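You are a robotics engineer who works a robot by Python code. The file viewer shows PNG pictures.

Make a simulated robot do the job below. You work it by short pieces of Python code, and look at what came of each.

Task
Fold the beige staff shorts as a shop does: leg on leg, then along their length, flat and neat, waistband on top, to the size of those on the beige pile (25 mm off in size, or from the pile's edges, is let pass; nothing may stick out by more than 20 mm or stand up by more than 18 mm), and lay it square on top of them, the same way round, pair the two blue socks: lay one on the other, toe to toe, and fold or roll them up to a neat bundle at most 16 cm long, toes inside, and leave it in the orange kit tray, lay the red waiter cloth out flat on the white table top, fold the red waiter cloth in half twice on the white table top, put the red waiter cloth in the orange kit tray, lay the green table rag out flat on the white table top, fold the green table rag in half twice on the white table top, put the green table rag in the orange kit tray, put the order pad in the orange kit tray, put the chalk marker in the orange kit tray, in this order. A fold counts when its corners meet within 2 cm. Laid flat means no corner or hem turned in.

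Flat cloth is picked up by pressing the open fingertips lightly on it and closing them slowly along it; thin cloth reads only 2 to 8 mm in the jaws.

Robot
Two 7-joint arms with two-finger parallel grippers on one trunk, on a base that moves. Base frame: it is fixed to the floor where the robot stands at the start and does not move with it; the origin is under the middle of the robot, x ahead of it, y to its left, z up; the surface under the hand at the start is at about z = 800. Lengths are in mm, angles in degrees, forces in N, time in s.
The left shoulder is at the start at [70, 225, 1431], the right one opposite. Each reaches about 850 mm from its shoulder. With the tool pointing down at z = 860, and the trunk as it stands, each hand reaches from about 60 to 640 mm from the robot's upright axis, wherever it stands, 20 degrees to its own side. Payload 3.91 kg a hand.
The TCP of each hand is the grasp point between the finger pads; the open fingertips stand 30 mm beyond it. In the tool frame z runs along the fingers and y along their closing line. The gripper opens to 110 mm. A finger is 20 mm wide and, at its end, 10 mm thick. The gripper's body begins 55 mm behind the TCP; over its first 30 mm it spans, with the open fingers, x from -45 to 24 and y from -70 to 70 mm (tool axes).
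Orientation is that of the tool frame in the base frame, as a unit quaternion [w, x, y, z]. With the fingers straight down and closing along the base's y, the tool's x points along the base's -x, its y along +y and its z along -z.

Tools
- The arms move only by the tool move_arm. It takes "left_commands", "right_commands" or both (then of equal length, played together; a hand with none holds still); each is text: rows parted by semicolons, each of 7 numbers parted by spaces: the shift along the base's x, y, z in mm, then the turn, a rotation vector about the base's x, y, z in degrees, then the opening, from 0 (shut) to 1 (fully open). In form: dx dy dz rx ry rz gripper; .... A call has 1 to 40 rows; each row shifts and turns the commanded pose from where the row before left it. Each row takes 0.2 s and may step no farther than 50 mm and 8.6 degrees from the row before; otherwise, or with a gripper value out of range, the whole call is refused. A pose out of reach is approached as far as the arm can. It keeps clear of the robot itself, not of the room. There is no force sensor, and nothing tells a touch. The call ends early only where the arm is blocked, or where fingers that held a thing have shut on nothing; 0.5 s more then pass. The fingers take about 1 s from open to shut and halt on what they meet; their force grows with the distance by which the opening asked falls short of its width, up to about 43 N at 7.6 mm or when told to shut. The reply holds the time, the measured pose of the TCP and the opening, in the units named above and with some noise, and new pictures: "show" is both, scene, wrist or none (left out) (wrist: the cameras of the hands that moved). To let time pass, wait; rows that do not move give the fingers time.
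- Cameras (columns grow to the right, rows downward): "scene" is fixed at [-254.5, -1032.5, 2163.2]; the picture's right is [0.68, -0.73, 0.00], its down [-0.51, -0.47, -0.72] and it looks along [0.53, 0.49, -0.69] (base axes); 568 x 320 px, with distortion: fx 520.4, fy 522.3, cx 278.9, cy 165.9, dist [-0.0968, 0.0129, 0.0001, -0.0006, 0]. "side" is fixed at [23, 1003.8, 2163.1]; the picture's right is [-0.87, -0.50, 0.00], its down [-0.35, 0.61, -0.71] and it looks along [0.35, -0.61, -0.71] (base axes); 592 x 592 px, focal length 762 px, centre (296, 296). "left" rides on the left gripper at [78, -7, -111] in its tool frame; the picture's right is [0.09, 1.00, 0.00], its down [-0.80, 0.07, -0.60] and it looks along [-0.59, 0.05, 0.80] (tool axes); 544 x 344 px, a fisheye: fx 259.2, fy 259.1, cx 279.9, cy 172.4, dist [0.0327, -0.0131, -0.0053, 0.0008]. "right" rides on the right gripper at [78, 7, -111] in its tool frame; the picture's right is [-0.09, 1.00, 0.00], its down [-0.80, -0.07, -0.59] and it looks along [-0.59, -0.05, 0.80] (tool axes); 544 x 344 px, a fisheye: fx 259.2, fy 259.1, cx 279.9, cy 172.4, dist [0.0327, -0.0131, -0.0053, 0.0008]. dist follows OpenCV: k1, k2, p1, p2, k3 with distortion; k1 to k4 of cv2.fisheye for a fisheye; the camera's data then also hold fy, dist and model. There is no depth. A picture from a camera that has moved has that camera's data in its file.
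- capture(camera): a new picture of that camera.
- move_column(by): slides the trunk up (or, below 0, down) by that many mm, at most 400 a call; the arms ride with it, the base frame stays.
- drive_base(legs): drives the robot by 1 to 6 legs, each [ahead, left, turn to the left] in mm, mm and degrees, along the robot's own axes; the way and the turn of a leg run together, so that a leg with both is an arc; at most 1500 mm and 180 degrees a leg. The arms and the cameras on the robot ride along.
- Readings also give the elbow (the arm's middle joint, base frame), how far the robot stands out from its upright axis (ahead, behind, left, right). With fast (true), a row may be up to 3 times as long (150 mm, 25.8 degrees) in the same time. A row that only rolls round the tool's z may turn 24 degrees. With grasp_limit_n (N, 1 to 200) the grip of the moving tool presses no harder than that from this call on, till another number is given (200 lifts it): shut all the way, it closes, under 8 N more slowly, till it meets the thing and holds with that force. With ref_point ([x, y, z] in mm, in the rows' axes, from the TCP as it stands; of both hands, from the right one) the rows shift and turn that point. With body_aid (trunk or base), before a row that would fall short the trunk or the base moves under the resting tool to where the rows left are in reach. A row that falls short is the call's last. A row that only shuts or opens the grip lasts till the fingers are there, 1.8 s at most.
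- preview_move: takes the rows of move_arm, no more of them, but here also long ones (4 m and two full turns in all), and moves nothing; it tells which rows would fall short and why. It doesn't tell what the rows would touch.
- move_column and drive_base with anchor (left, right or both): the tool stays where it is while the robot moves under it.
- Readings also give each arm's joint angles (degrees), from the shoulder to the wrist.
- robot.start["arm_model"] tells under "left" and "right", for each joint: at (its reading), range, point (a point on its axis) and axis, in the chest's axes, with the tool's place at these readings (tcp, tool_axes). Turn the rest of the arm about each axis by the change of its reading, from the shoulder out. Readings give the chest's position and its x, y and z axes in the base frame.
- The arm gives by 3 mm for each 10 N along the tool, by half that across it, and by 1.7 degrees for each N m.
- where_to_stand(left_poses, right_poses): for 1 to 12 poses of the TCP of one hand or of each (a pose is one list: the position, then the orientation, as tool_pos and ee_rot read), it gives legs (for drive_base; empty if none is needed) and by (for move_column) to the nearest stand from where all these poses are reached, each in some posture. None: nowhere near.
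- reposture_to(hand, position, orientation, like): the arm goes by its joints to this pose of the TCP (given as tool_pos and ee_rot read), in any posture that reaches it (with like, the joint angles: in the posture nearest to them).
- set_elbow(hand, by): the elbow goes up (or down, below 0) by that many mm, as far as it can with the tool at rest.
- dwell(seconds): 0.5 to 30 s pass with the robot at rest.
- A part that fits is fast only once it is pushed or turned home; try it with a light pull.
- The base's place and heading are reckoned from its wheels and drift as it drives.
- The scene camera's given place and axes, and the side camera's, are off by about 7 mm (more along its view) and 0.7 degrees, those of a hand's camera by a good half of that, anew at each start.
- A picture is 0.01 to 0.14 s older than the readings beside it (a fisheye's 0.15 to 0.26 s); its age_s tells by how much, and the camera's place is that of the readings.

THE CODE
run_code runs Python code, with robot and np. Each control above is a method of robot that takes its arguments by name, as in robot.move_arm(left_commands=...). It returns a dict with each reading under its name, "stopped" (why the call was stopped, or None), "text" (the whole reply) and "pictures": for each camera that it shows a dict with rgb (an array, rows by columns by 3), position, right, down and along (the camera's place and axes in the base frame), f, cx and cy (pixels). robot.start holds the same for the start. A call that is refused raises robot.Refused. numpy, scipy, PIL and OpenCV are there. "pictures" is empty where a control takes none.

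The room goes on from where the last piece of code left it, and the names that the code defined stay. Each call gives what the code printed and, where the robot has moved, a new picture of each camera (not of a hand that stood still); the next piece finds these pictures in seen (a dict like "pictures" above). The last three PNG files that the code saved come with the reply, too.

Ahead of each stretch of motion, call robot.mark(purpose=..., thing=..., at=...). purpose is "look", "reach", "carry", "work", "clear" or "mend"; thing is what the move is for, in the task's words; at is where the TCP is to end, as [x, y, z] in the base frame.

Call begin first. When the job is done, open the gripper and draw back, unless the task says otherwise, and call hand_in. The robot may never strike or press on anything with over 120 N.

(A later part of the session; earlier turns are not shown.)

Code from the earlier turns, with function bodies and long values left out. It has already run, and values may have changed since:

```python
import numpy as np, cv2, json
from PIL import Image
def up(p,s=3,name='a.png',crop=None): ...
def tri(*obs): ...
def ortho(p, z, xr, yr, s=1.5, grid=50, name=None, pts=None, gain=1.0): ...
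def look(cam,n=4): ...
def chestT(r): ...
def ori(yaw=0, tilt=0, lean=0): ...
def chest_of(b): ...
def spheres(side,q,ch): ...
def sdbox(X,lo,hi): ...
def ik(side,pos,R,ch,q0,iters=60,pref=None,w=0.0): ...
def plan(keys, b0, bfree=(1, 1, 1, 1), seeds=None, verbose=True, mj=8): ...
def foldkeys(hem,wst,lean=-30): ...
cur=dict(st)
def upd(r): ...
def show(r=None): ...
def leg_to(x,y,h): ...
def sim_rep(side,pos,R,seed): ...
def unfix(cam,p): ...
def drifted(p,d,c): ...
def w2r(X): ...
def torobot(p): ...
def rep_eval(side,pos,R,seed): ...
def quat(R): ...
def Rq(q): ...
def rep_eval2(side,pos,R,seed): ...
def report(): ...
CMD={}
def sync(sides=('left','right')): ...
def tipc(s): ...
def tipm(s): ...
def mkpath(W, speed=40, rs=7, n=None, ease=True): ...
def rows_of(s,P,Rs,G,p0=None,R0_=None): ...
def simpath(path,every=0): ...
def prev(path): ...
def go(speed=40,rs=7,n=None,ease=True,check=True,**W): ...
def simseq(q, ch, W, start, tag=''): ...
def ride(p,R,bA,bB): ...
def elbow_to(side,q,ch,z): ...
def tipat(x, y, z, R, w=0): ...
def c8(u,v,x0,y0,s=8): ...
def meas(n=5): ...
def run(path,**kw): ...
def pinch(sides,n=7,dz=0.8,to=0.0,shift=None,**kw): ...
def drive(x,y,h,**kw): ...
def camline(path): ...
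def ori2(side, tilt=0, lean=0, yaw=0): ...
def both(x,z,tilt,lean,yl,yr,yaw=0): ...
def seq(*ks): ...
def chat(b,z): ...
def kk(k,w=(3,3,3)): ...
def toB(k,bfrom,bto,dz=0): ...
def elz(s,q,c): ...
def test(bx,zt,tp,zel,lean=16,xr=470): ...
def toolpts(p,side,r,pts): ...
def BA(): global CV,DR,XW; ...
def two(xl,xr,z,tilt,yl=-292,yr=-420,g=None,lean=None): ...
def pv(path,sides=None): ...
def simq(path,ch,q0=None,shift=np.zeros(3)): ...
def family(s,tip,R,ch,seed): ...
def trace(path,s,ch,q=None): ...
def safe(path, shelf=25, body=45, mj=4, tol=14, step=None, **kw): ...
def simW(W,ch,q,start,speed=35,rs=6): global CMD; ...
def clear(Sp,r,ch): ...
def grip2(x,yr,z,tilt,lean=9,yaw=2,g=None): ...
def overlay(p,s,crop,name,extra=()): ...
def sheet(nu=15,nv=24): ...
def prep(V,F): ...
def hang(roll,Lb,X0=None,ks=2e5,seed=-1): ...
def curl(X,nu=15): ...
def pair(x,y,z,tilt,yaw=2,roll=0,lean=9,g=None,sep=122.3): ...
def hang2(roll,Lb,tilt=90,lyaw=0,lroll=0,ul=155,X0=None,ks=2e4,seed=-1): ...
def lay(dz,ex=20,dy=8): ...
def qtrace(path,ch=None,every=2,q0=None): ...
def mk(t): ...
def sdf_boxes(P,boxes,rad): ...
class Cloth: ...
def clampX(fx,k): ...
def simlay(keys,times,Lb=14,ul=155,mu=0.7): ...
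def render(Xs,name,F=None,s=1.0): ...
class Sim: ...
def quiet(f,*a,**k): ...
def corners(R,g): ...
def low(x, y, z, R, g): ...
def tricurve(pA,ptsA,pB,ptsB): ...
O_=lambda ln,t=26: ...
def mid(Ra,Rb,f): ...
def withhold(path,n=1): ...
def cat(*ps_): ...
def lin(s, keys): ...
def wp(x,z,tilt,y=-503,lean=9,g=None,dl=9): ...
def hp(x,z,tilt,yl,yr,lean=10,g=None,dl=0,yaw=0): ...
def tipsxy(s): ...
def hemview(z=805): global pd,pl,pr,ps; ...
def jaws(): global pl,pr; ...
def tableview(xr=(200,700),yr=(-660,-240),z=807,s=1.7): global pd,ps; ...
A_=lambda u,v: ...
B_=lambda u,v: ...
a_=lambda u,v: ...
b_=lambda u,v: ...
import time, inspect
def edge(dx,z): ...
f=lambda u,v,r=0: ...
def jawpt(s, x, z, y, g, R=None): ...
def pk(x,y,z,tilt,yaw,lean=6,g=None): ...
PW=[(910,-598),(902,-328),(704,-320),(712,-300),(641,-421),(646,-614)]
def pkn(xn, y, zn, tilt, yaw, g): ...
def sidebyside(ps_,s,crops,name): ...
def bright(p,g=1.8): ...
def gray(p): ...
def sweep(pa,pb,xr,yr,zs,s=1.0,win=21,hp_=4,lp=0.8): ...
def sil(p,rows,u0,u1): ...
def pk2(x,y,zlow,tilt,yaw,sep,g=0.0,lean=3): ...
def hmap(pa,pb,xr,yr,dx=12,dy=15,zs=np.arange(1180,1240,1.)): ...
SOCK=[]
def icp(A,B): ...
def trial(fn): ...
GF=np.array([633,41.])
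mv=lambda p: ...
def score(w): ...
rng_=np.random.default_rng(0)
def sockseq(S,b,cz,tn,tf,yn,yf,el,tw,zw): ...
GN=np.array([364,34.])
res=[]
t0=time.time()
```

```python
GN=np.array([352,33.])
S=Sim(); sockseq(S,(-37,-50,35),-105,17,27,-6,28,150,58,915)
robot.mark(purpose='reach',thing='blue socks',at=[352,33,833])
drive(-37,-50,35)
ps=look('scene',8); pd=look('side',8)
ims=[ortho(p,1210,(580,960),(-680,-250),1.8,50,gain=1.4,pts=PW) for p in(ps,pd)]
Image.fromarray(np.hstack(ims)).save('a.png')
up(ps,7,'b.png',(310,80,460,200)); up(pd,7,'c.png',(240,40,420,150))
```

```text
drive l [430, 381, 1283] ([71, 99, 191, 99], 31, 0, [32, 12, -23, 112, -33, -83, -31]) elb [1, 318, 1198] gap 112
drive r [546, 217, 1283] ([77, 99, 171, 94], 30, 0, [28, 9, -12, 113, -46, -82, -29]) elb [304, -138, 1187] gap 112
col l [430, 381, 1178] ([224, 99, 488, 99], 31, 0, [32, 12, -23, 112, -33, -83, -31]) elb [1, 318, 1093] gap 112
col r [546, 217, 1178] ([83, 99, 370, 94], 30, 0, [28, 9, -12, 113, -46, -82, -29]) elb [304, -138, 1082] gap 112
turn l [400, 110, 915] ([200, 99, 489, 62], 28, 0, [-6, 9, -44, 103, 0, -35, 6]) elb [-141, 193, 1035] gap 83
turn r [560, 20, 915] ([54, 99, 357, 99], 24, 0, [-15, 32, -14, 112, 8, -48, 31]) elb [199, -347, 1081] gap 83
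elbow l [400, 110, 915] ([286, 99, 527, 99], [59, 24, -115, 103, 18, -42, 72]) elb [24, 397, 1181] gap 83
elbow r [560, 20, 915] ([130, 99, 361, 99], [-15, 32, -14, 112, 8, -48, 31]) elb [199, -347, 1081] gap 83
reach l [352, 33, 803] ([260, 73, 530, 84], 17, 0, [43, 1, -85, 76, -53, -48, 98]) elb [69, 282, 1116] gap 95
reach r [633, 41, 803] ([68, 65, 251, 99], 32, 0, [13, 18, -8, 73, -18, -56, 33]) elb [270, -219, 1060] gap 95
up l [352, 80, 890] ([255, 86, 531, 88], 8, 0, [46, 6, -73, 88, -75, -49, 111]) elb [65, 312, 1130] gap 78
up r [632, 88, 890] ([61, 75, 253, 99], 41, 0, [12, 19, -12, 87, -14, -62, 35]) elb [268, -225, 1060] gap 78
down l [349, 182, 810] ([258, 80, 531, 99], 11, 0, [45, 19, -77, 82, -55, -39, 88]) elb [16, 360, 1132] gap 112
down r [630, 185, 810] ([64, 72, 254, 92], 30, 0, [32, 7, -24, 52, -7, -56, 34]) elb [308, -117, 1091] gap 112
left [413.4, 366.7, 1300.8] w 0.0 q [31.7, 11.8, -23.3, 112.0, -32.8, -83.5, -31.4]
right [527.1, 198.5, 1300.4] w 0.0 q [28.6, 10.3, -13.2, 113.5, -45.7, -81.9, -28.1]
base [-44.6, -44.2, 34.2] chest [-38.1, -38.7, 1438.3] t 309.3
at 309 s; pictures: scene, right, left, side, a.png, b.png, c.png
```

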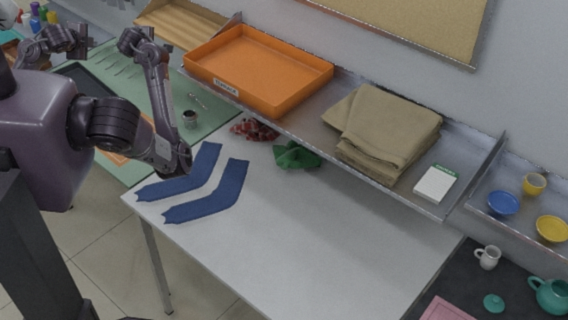

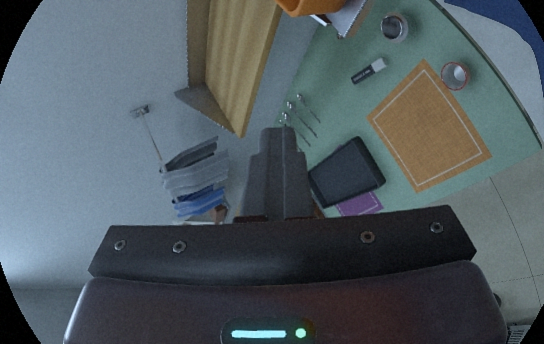

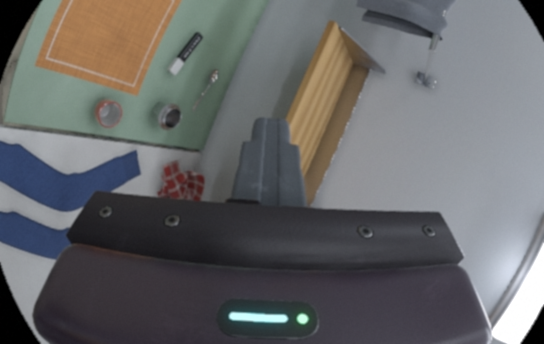

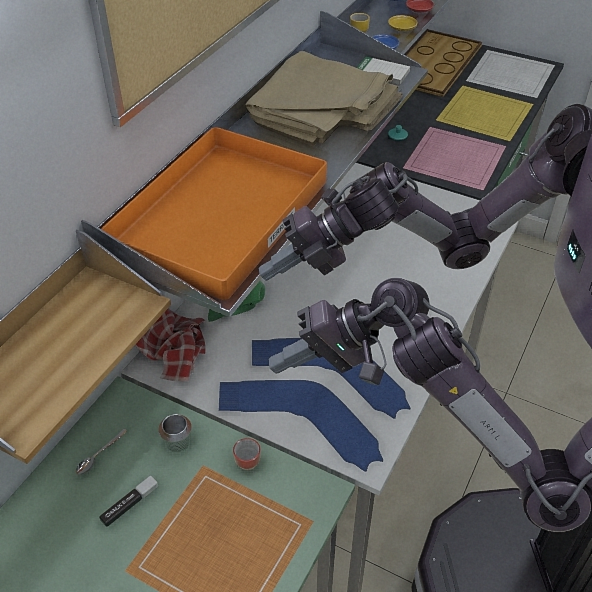

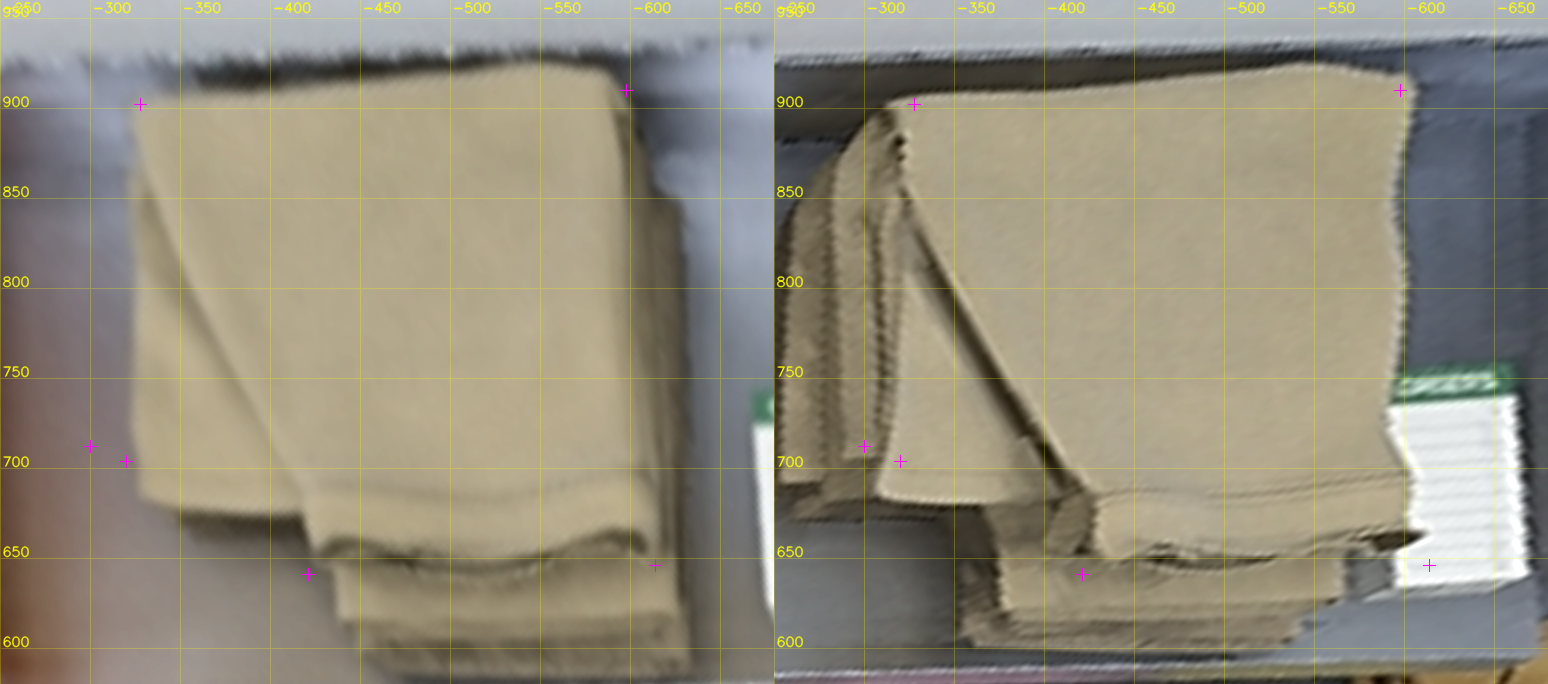

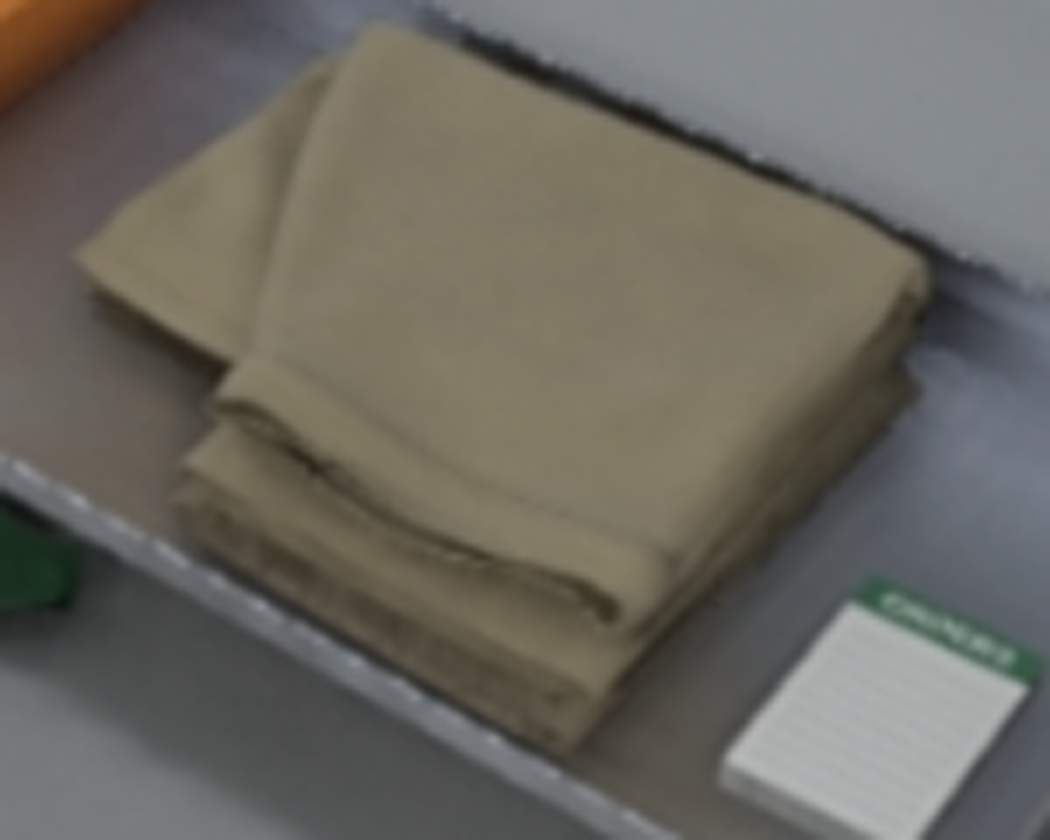

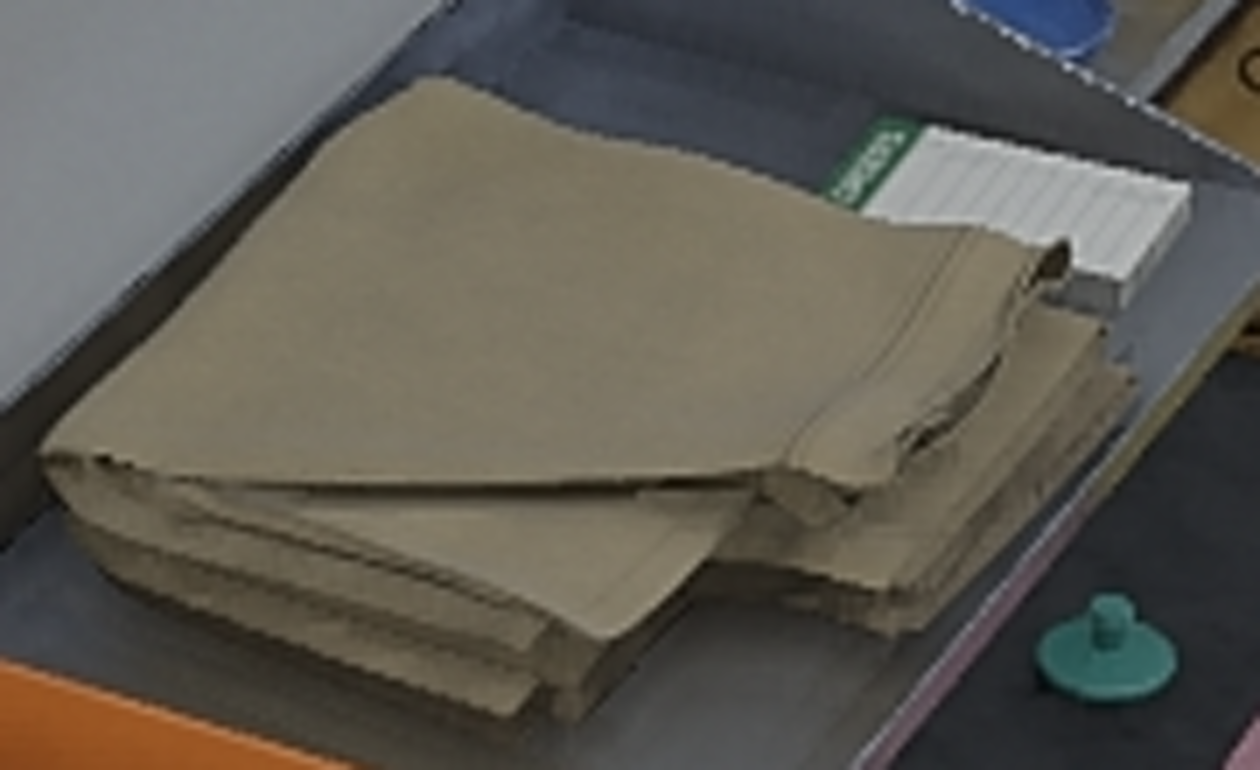

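```python
z7=lambda u,v,o:((u+.5)/7-.5+o[0],(v+.5)/7-.5+o[1])
print('waist right',tri((ps,*z7(612,620,(310,80))),(pd,*z7(1066,262,(240,40)))),'waist left',tri((ps,*z7(215,408,(310,80))),(pd,*z7(850,492,(240,40)))),'hem',tri((ps,*z7(75,258,(310,80))),(pd,*z7(605,640,(240,40)))),'fold l',tri((ps,*z7(372,22,(310,80))),(pd,*z7(42,455,(240,40)))))
upd(robot.move_column(by=-105)); sync()
Rn=ori(-6,17,-3); Rf=ori(28,27,-3)
path=mkpath({'left':[((400,110,915),ori(-6,58,-3),.4)],'right':[((560,20,915),ori(28,50,-3),.4)]},speed=42,rs=7)
print(simq(path,chestT(cur)))
safe(path,body=40,step=8)
report()
pl=look('left'); pr=look('right')
Image.fromarray(np.hstack([ortho(p,803,(260,760),(-160,300),1.6,50,gain=1.4,pts=[(664,70),(705,4),(300,3),(320,46),(662,213),(702,148),(296,153),(317,195)]) for p in(pl,pr)])).save('a.png')
```

```text
waist right (array([ 660.5, -606. , 1204.5]), [0.2, 0.2]) waist left (array([ 655.5, -425.8, 1207.1]), [2.5, 2.5]) hem (array([ 693.9, -321.9, 1199. ]), [0.3, 0.3]) fold l (array([ 905.7, -318.7, 1204.7]), [0.1, 0.1])
{'left': ([196, 99, 485, 63], 28, 0, [-5, 9, -45, 102, 2, -35, 7]), 'right': ([54, 99, 357, 99], 24, 0, [-14, 30, -12, 111, 6, -47, 30])}
left tip [ 415.8  229.4 1032.3] err [ 0.2 -0.3 -1. ] w 23.9 q [11, 14, -38, 115, -9, -66, -7]
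right tip [ 555.7  106.7 1031.1] err [ 1.8  0.8 -2. ] w 23.9 q [5, 38, -25, 120, -1, -63, 6]
left tip [400.2 110.5 914.1] err [ 0.3  0.5 -0.8] w 43.0 q [-5, 9, -45, 103, 2, -35, 7]
right tip [561.1  20.1 913.2] err [ 1.2  0.1 -1.8] w 43.0 q [-15, 29, -11, 112, 6, -47, 28]
left shelf,table,wall,body [286, 99, 528, 62] elbow [-141.0, 205.0, 1035.0]
right shelf,table,wall,body [126, 99, 360, 99] elbow [182.0, -334.0, 1073.0]
arms 86
at 316 s; pictures: scene, right, left, side, a.png
```

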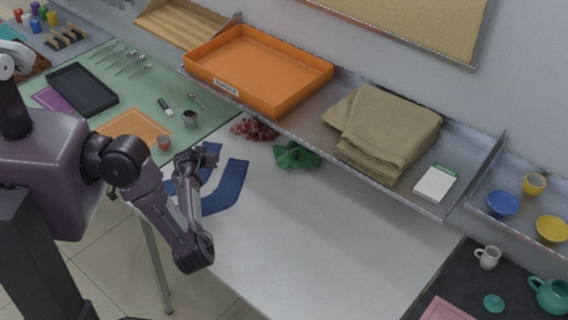

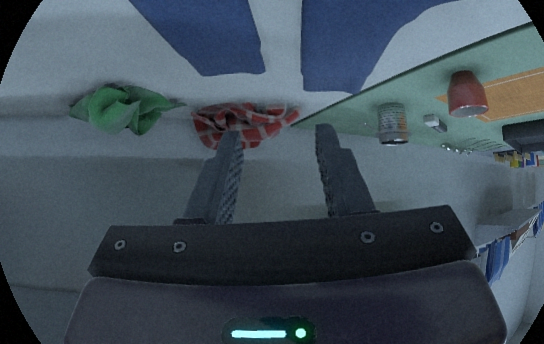

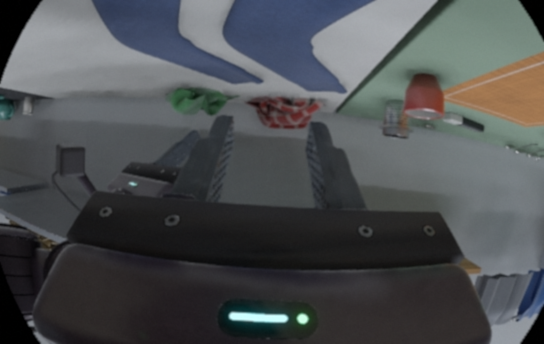

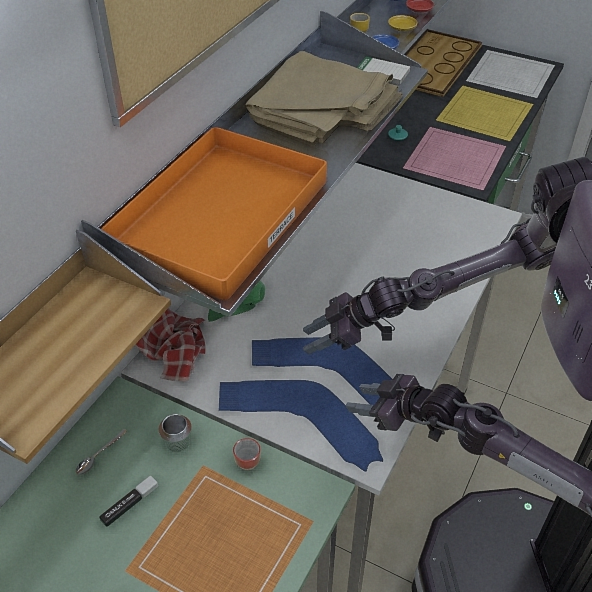

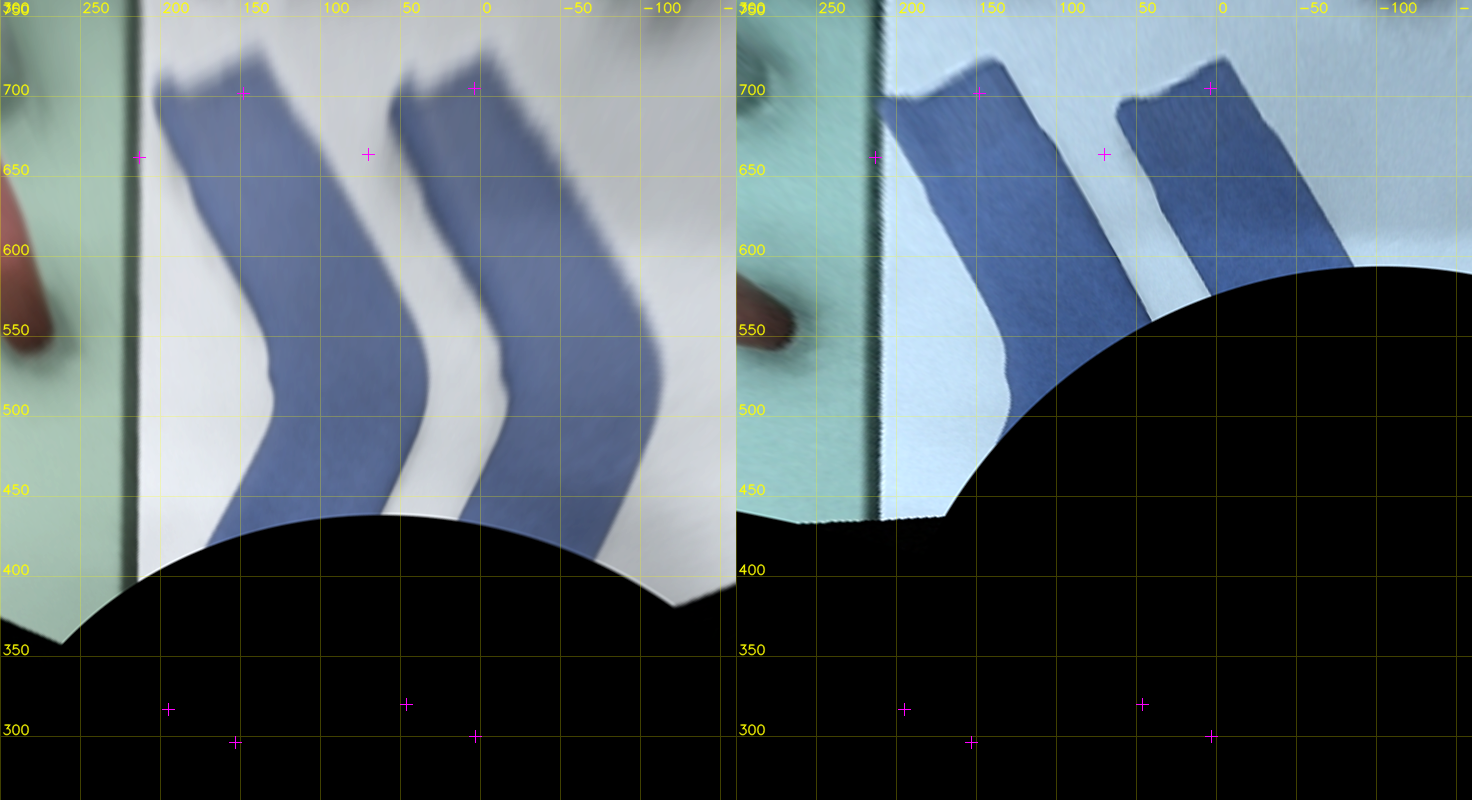

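```python
upd(robot.set_elbow(hand='left',by=140)); sync(); report()
OFF=np.array([12,-10.])
gn=GN+OFF; gf=GF+OFF
path=mkpath({'left':[((*gn,850),Rn,.42)],'right':[((gf[0]-12,gf[1]-6,850),Rf,.42)]},speed=30,rs=6.5)
print(simq(path,chestT(cur)))
safe(path,body=40)
pl=look('left'); pr=look('right')
def sockov(p,z,xr,yr,s,curves,gain=1.4):
    im=ortho(p,z,xr,yr,s,25,gain=gain)
    for C,col in curves:
        cv2.polylines(im,[np.c_[(yr[1]-C[:,1])*s,(xr[1]-C[:,0])*s].round().astype(np.int32)],True,col,1,cv2.LINE_AA)
    return im
Image.fromarray(np.hstack([sockov(pl,804,(280,560),(-130,220),2.2,[(S_+OFF,(255,0,255)) for S_ in SOCK]),sockov(pr,804,(470,750),(-130,220),2.2,[(S_+OFF,(255,0,255)) for S_ in SOCK])])).save('a.png')
```

```text
left shelf,table,wall,body [286, 99, 528, 99] elbow [18.0, 400.0, 1170.0]
right shelf,table,wall,body [126, 99, 359, 99] elbow [182.0, -334.0, 1074.0]
arms 87
{'left': ([250, 99, 519, 74], 20, 0, [42, -3, -76, 77, -63, -54, 101]), 'right': ([63, 99, 251, 99], 34, 0, [11, 17, 0, 82, -25, -63, 32])}
left tip [363.3  23.2 850.1] err [-0.7  0.1  0.2] w 46.0 q [40, -2, -75, 78, -64, -56, 101]
right tip [634.2  24.9 850.4] err [ 1.1 -0.2  0.3] w 46.0 q [10, 17, 0, 83, -25, -64, 31]
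at 321 s; pictures: scene, right, left, side, a.png
```

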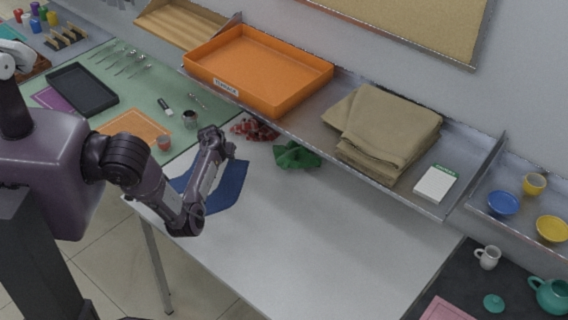

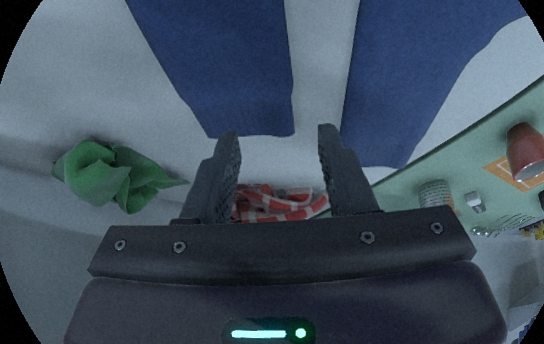

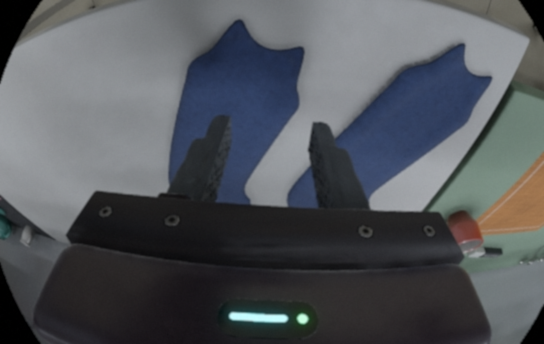

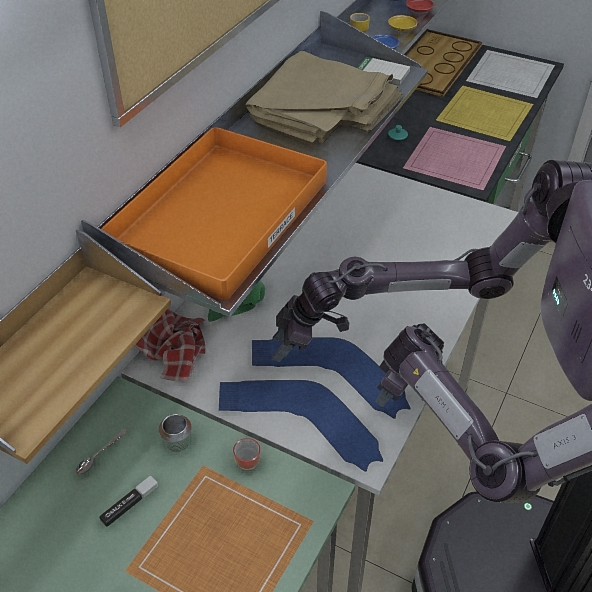

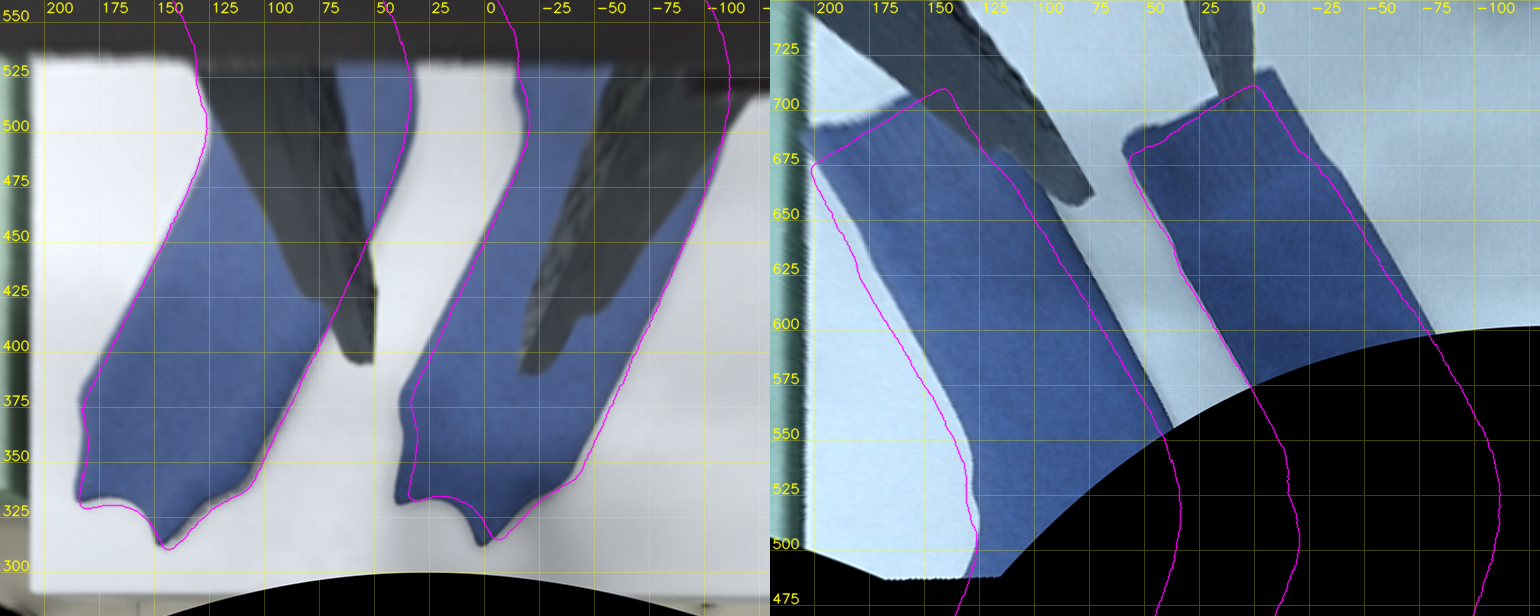

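```python
def edgepinch(s,E,R,inner=33,g=.42,zlow=800.2,nd=4,nc=7,sg=1,zend=None):
    # E: point on the cloth's edge; the outer finger is on the side sg*R[:,1]
    n=sg*R[:2,1]/np.linalg.norm(R[:2,1]); w=55*g; E=np.array(E,float)
    c=E+n*(w-inner); t,_,_=low(c[0],c[1],zlow,R,g); t=np.array(t)
    c2=E-n*(inner-2); t2=np.array(low(c2[0],c2[1],zend or zlow+1.6,R,0)[0])
    return [(t+[0,0,12],R,g,nd-1),(t,R,g,2),(t,R,g,1),(t2,R,0,nc),(t2,R,0,2)]
path={}
path.update(lin('left',edgepinch('left',(362,37),Rn))); path.update(lin('right',edgepinch('right',(645,41),Rf)))
print(Rn[:,1],Rf[:,1],simq(path,chestT(cur)))
safe(path,body=40)
jaws()
```

```text
[ 0.10438521  0.99315894 -0.05233596] [-0.46882817  0.88173754 -0.05233596] {'left': ([255, 75, 520, 67], 19, 0, [39, -4, -82, 71, -52, -52, 94]), 'right': ([69, 68, 225, 99], 40, 0, [15, 19, -3, 69, -22, -55, 28])}
left tip [357.9   6.9 806.1] err [-0.7  0.7  0.9] w 2.5 q [39, -3, -81, 72, -52, -54, 94]
right tip [659.8  13.1 807.6] err [ 0.2 -0.6  0.7] w 2.7 q [14, 19, -2, 71, -22, -55, 28]
at 324 s; pictures: scene, right, left, side, a.png
```

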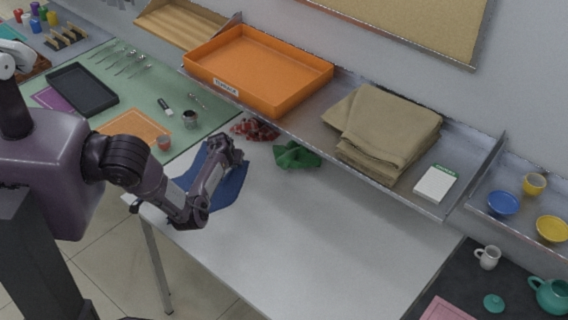

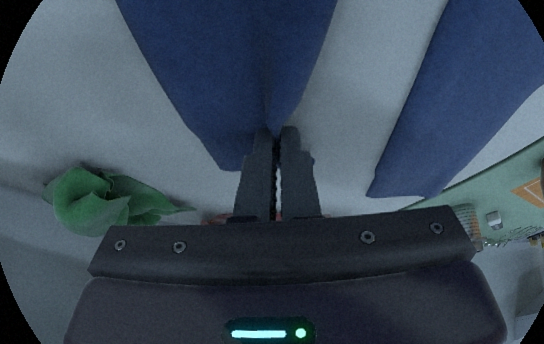

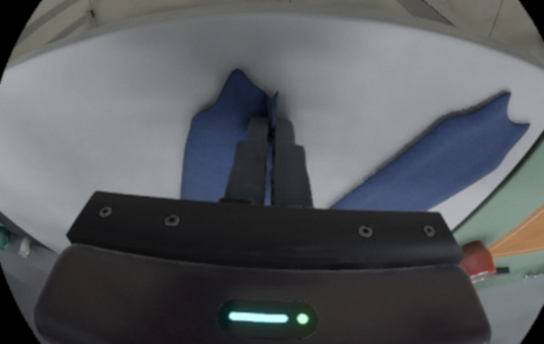

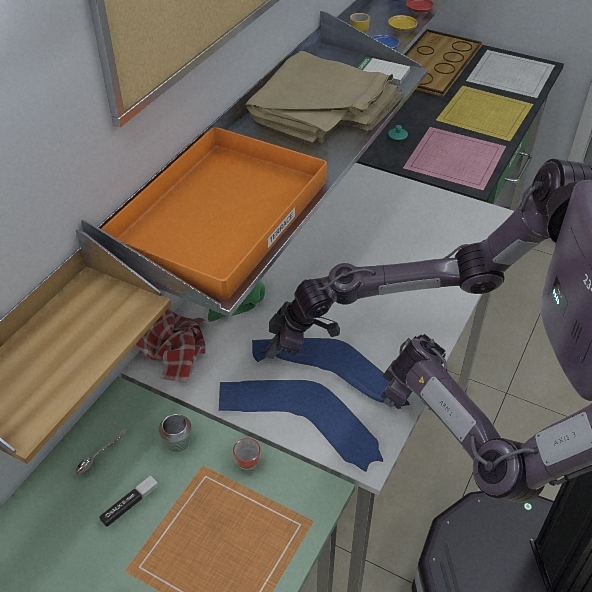

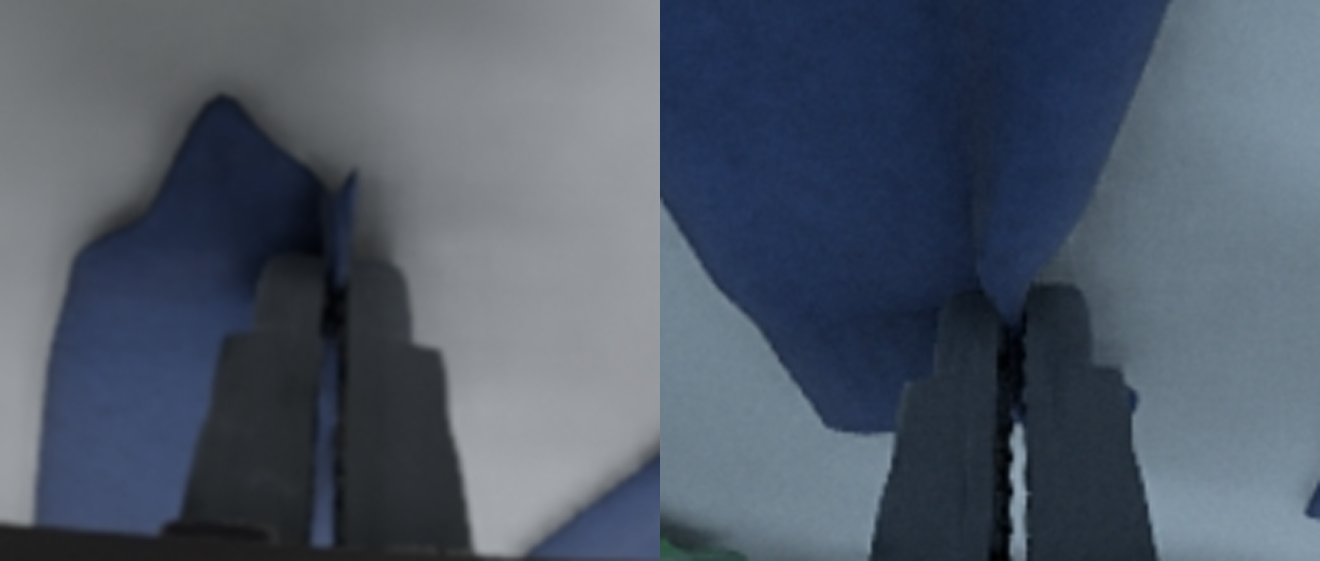

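```python
tn0,tf0=tipc('left'),tipc('right')
robot.mark(purpose='carry',thing='blue socks',at=[358,152,840])
Rf2=ori(28,32,-3)
path=mkpath({'left':[(tn0+[0,14,35],Rn),(tn0+[0,50,72],Rn),(tn0+[-1,105,45],Rn)],'right':[(tf0+[0,14,35],Rf),(tf0+[0,50,72],Rf2),(tf0+[-2,103,45],Rf)]},speed=16,rs=5)
print(simq(path,chestT(cur)))
safe(path,body=40)
pl=look('left'); pr=look('right'); pd=look('side')
S2=SOCK[1]+OFF
Image.fromarray(np.hstack([sockov(pl,806,(280,560),(-60,240),2.2,[(S2,(255,0,255))]),sockov(pr,806,(470,750),(-60,240),2.2,[(S2,(255,0,255))])])).save('a.png')
up(pd,5,'b.png',(190,300,440,490))
```

```text
{'left': ([250, 84, 524, 67], 11, 0, [40, 9, -69, 83, -65, -51, 95]), 'right': ([37, 77, 225, 99], 35, 0, [26, 13, -13, 65, -15, -62, 31])}
left tip [356.8 111.5 851. ] err [-1.   0.1  0.8] w 2.5 q [41, 10, -70, 85, -66, -51, 97]
right tip [658.2 116.7 852.6] err [0.5 0.  0.6] w 2.7 q [25, 13, -12, 67, -15, -63, 31]
at 334 s; pictures: scene, right, left, side, a.png, b.png
```

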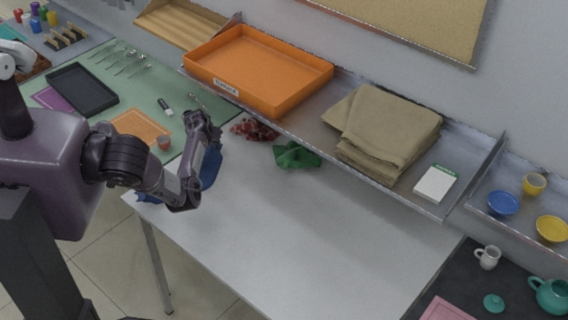

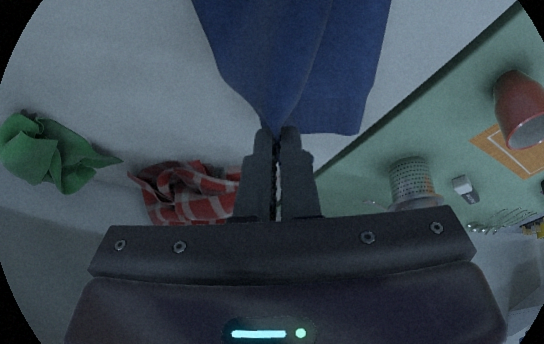

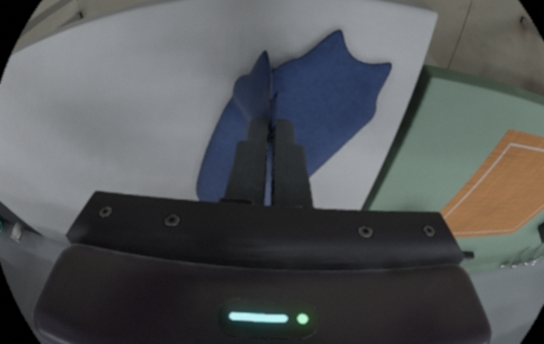

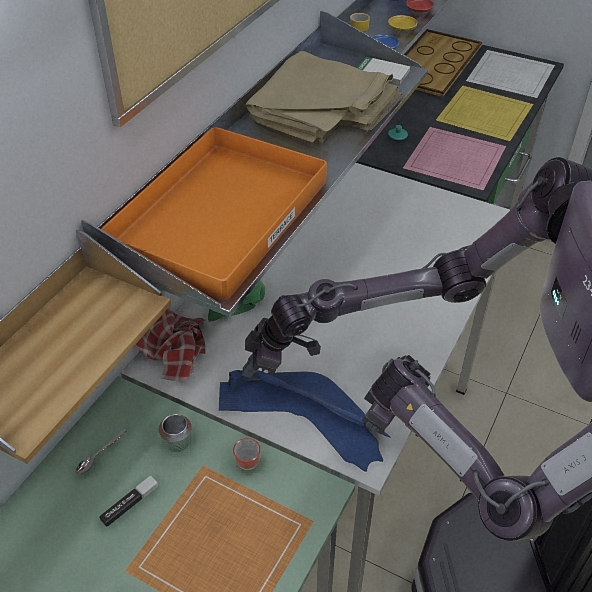

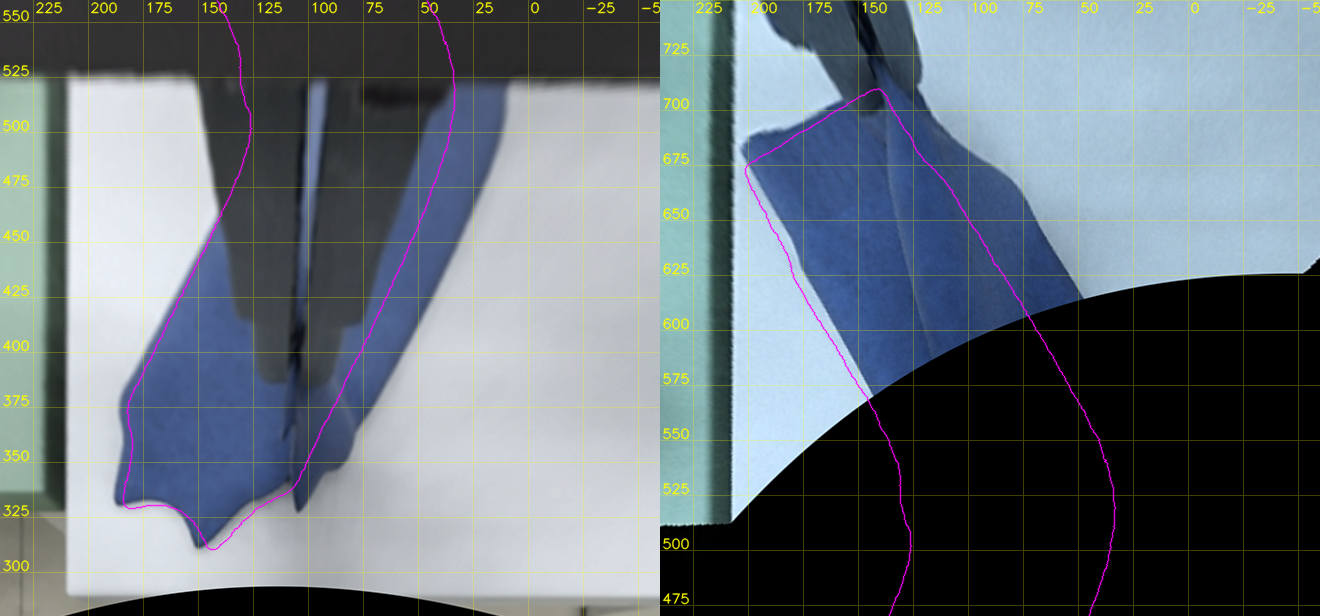

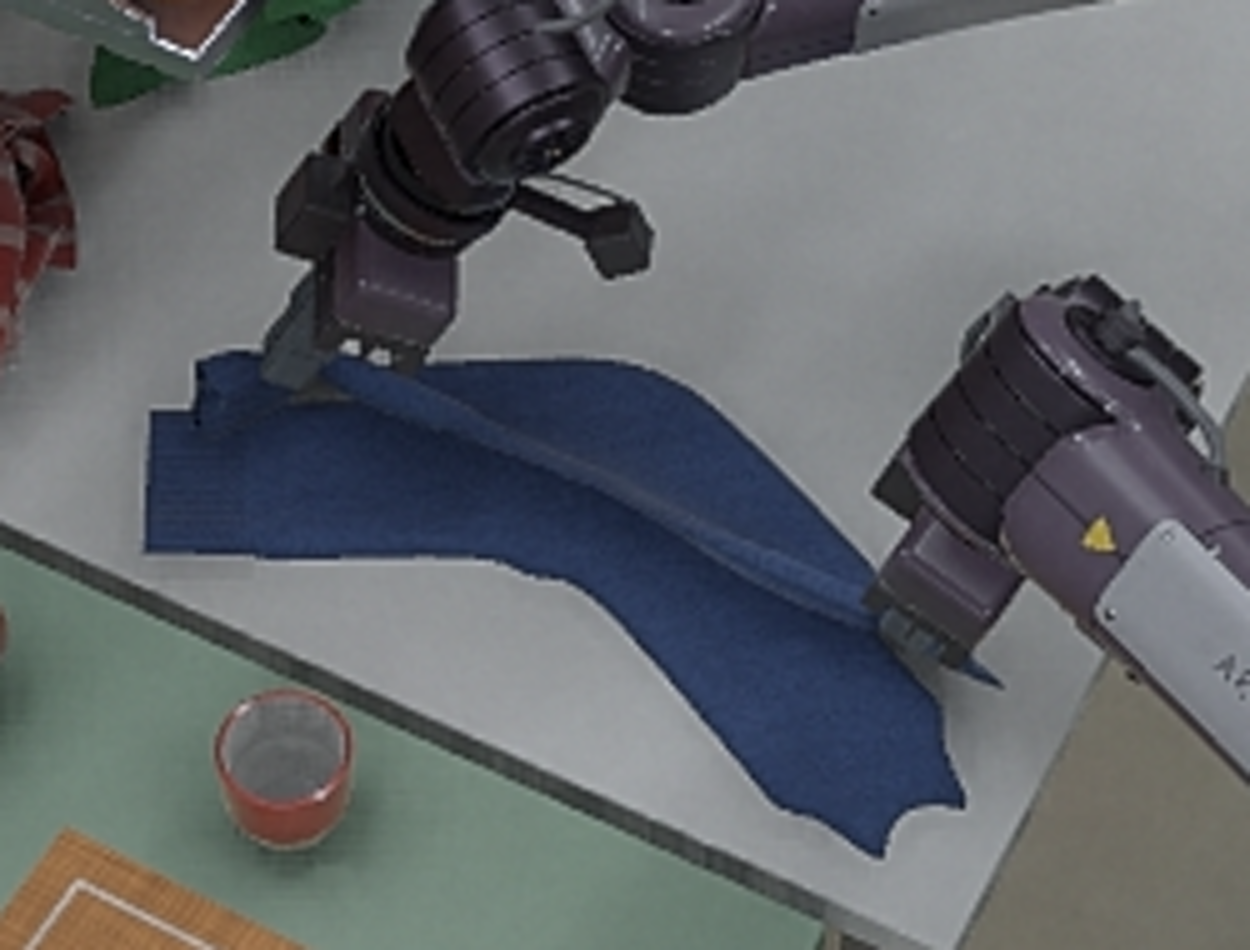

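```python
path=mkpath({'left':[(tn0+[-1,130,24],Rn),(tn0+[-1,146,6],Rn)],'right':[(tf0+[-2,128,24],Rf),(tf0+[-2,143,6],Rf)]},speed=12,rs=5)
safe(path,body=40)
pl=look('left'); pr=look('right'); pd=look('side')
Image.fromarray(np.hstack([sockov(pl,806,(280,560),(-60,240),2.2,[(S2,(255,0,255))]),sockov(pr,806,(470,750),(-60,240),2.2,[(S2,(255,0,255))])])).save('a.png')
Image.fromarray(sockov(pd,806,(270,750),(-20,260),2.2,[(SOCK[1],(255,0,255))],gain=1.3)).save('b.png')
```

```text
left tip [356.8 152.6 812.2] err [-1.   0.3  0.9] w 2.5 q [40, 15, -72, 81, -57, -46, 87]
right tip [657.7 156.7 813.6] err [0.  0.  0.6] w 2.7 q [32, 9, -19, 53, -9, -55, 30]
at 340 s; pictures: scene, right, left, side, a.png, b.png
```

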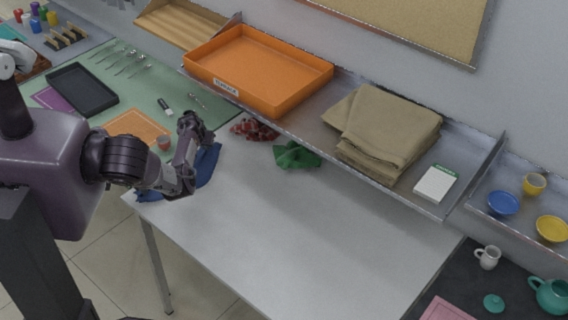

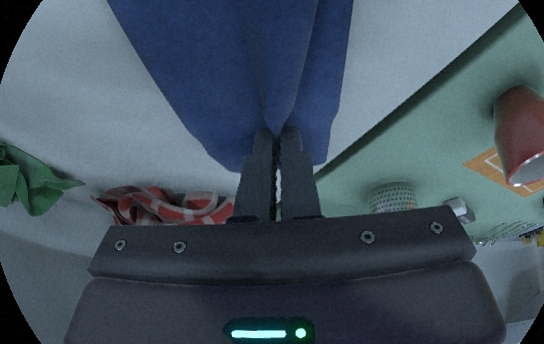

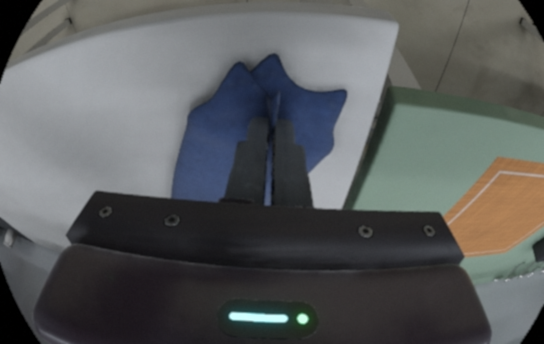

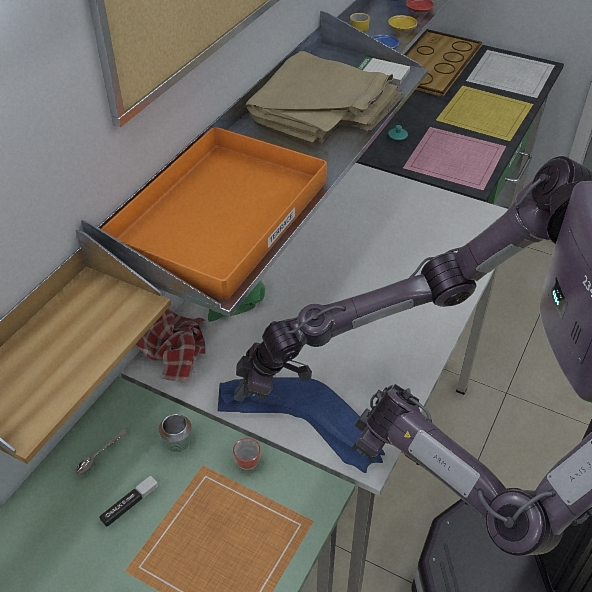

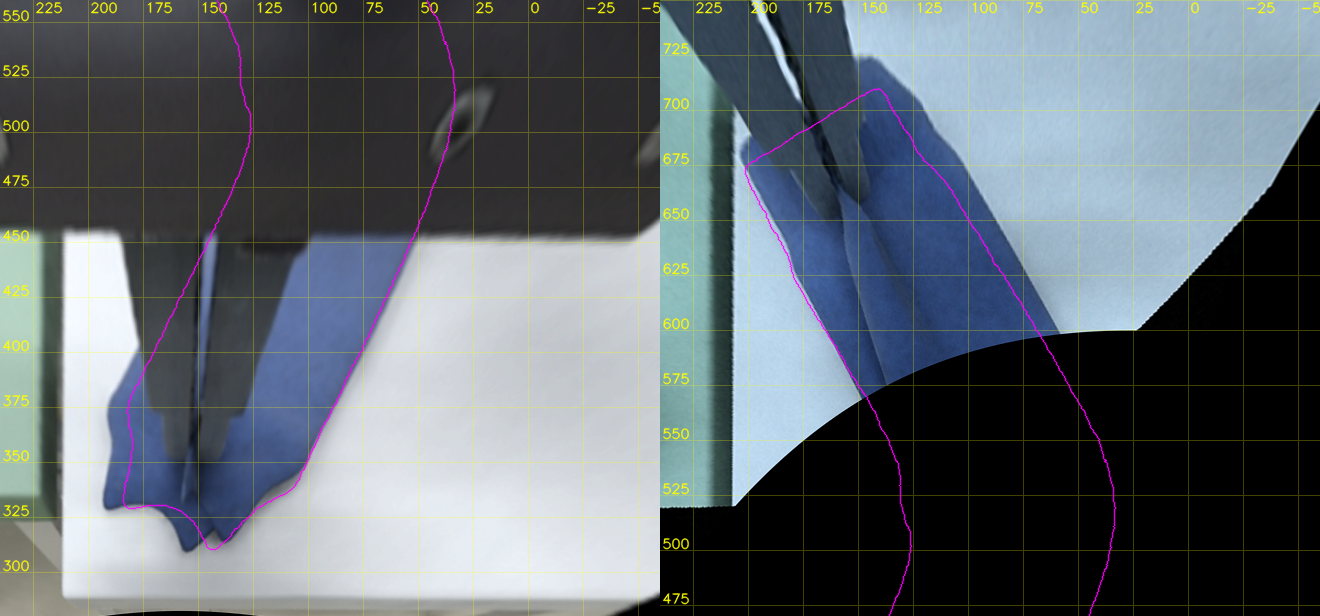

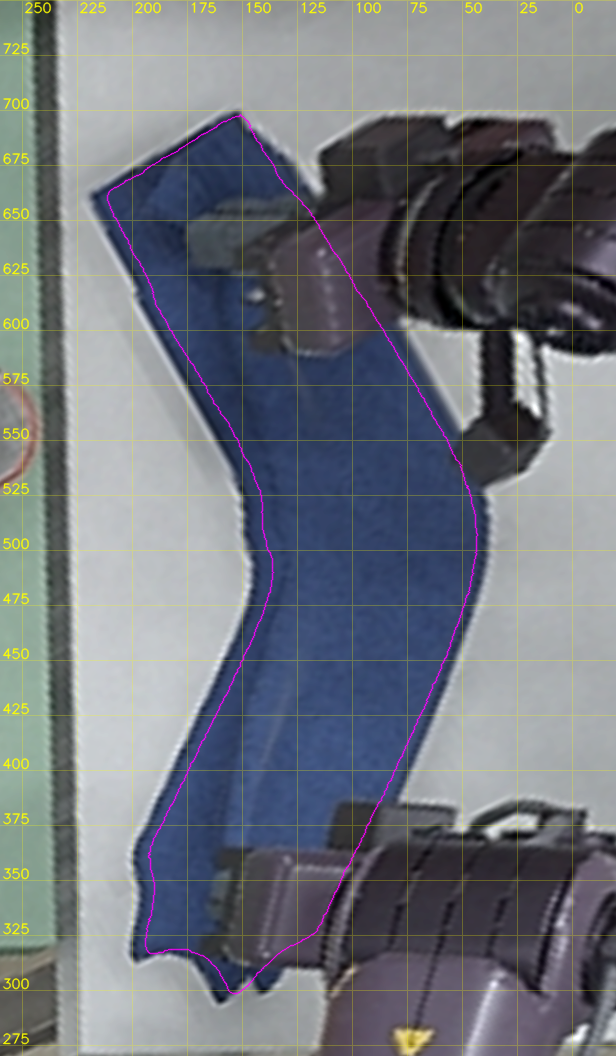

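```python
def release_keys(s,sg=1,g=.45,rise=22,stroke=8,n=4):
    t=tipc(s); R=CMD[s][1]; a=sg*R[:,1].copy(); a[2]=0; a/=np.linalg.norm(a)
    return [(t+a*55*g+[0,0,3],R,g,n),(t+a*(55*g+stroke)+[0,0,rise],R,g,2)]
path={'left':None,'right':None}
p1={}
p1.update(lin('left',[(tn0+[-2,152,12],Rn,0,2),(tn0+[-2,155,7],Rn,0,1)])); p1.update(lin('right',[(tf0+[-3,148,12],Rf,0,2),(tf0+[-4,151,7],Rf,0,1)]))
safe(p1,body=40)
robot.mark(purpose='clear',thing='blue socks',at=[358,185,880])
p2={}
for s in('left','right'): p2.update(lin(s,release_keys(s,g=.42)))
print(simq(p2,chestT(cur))); safe(p2,body=40)
pl=look('left'); pr=look('right'); pd=look('side')
Image.fromarray(np.hstack([sockov(pl,806,(280,560),(-60,240),2.2,[]),sockov(pr,806,(470,750),(-60,240),2.2,[])])).save('a.png')
Image.fromarray(sockov(pd,806,(270,750),(-20,260),2.2,[],gain=1.5)).save('b.png')
```

```text
left tip [355.7 161.5 813.1] err [-1.1  0.1  0.9] w 2.5 q [41, 16, -72, 82, -57, -46, 87]
right tip [656.6 165.4 814.8] err [0.9 0.6 0.8] w 2.7 q [32, 9, -20, 51, -8, -55, 30]
{'left': ([271, 83, 523, 99], 22, 0, [43, 18, -68, 82, -62, -43, 87]), 'right': ([71, 76, 231, 92], 29, 0, [34, 6, -22, 52, -7, -59, 31])}
left tip [359.1 190.8 834.6] err [-0.8 -1.4  0.4] w 46.2 q [42, 18, -68, 83, -62, -44, 88]
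right tip [641.9 192.4 836.7] err [0.9 0.2 0.8] w 46.6 q [33, 7, -21, 54, -7, -59, 31]
at 343 s; pictures: scene, right, left, side, a.png, b.png
```

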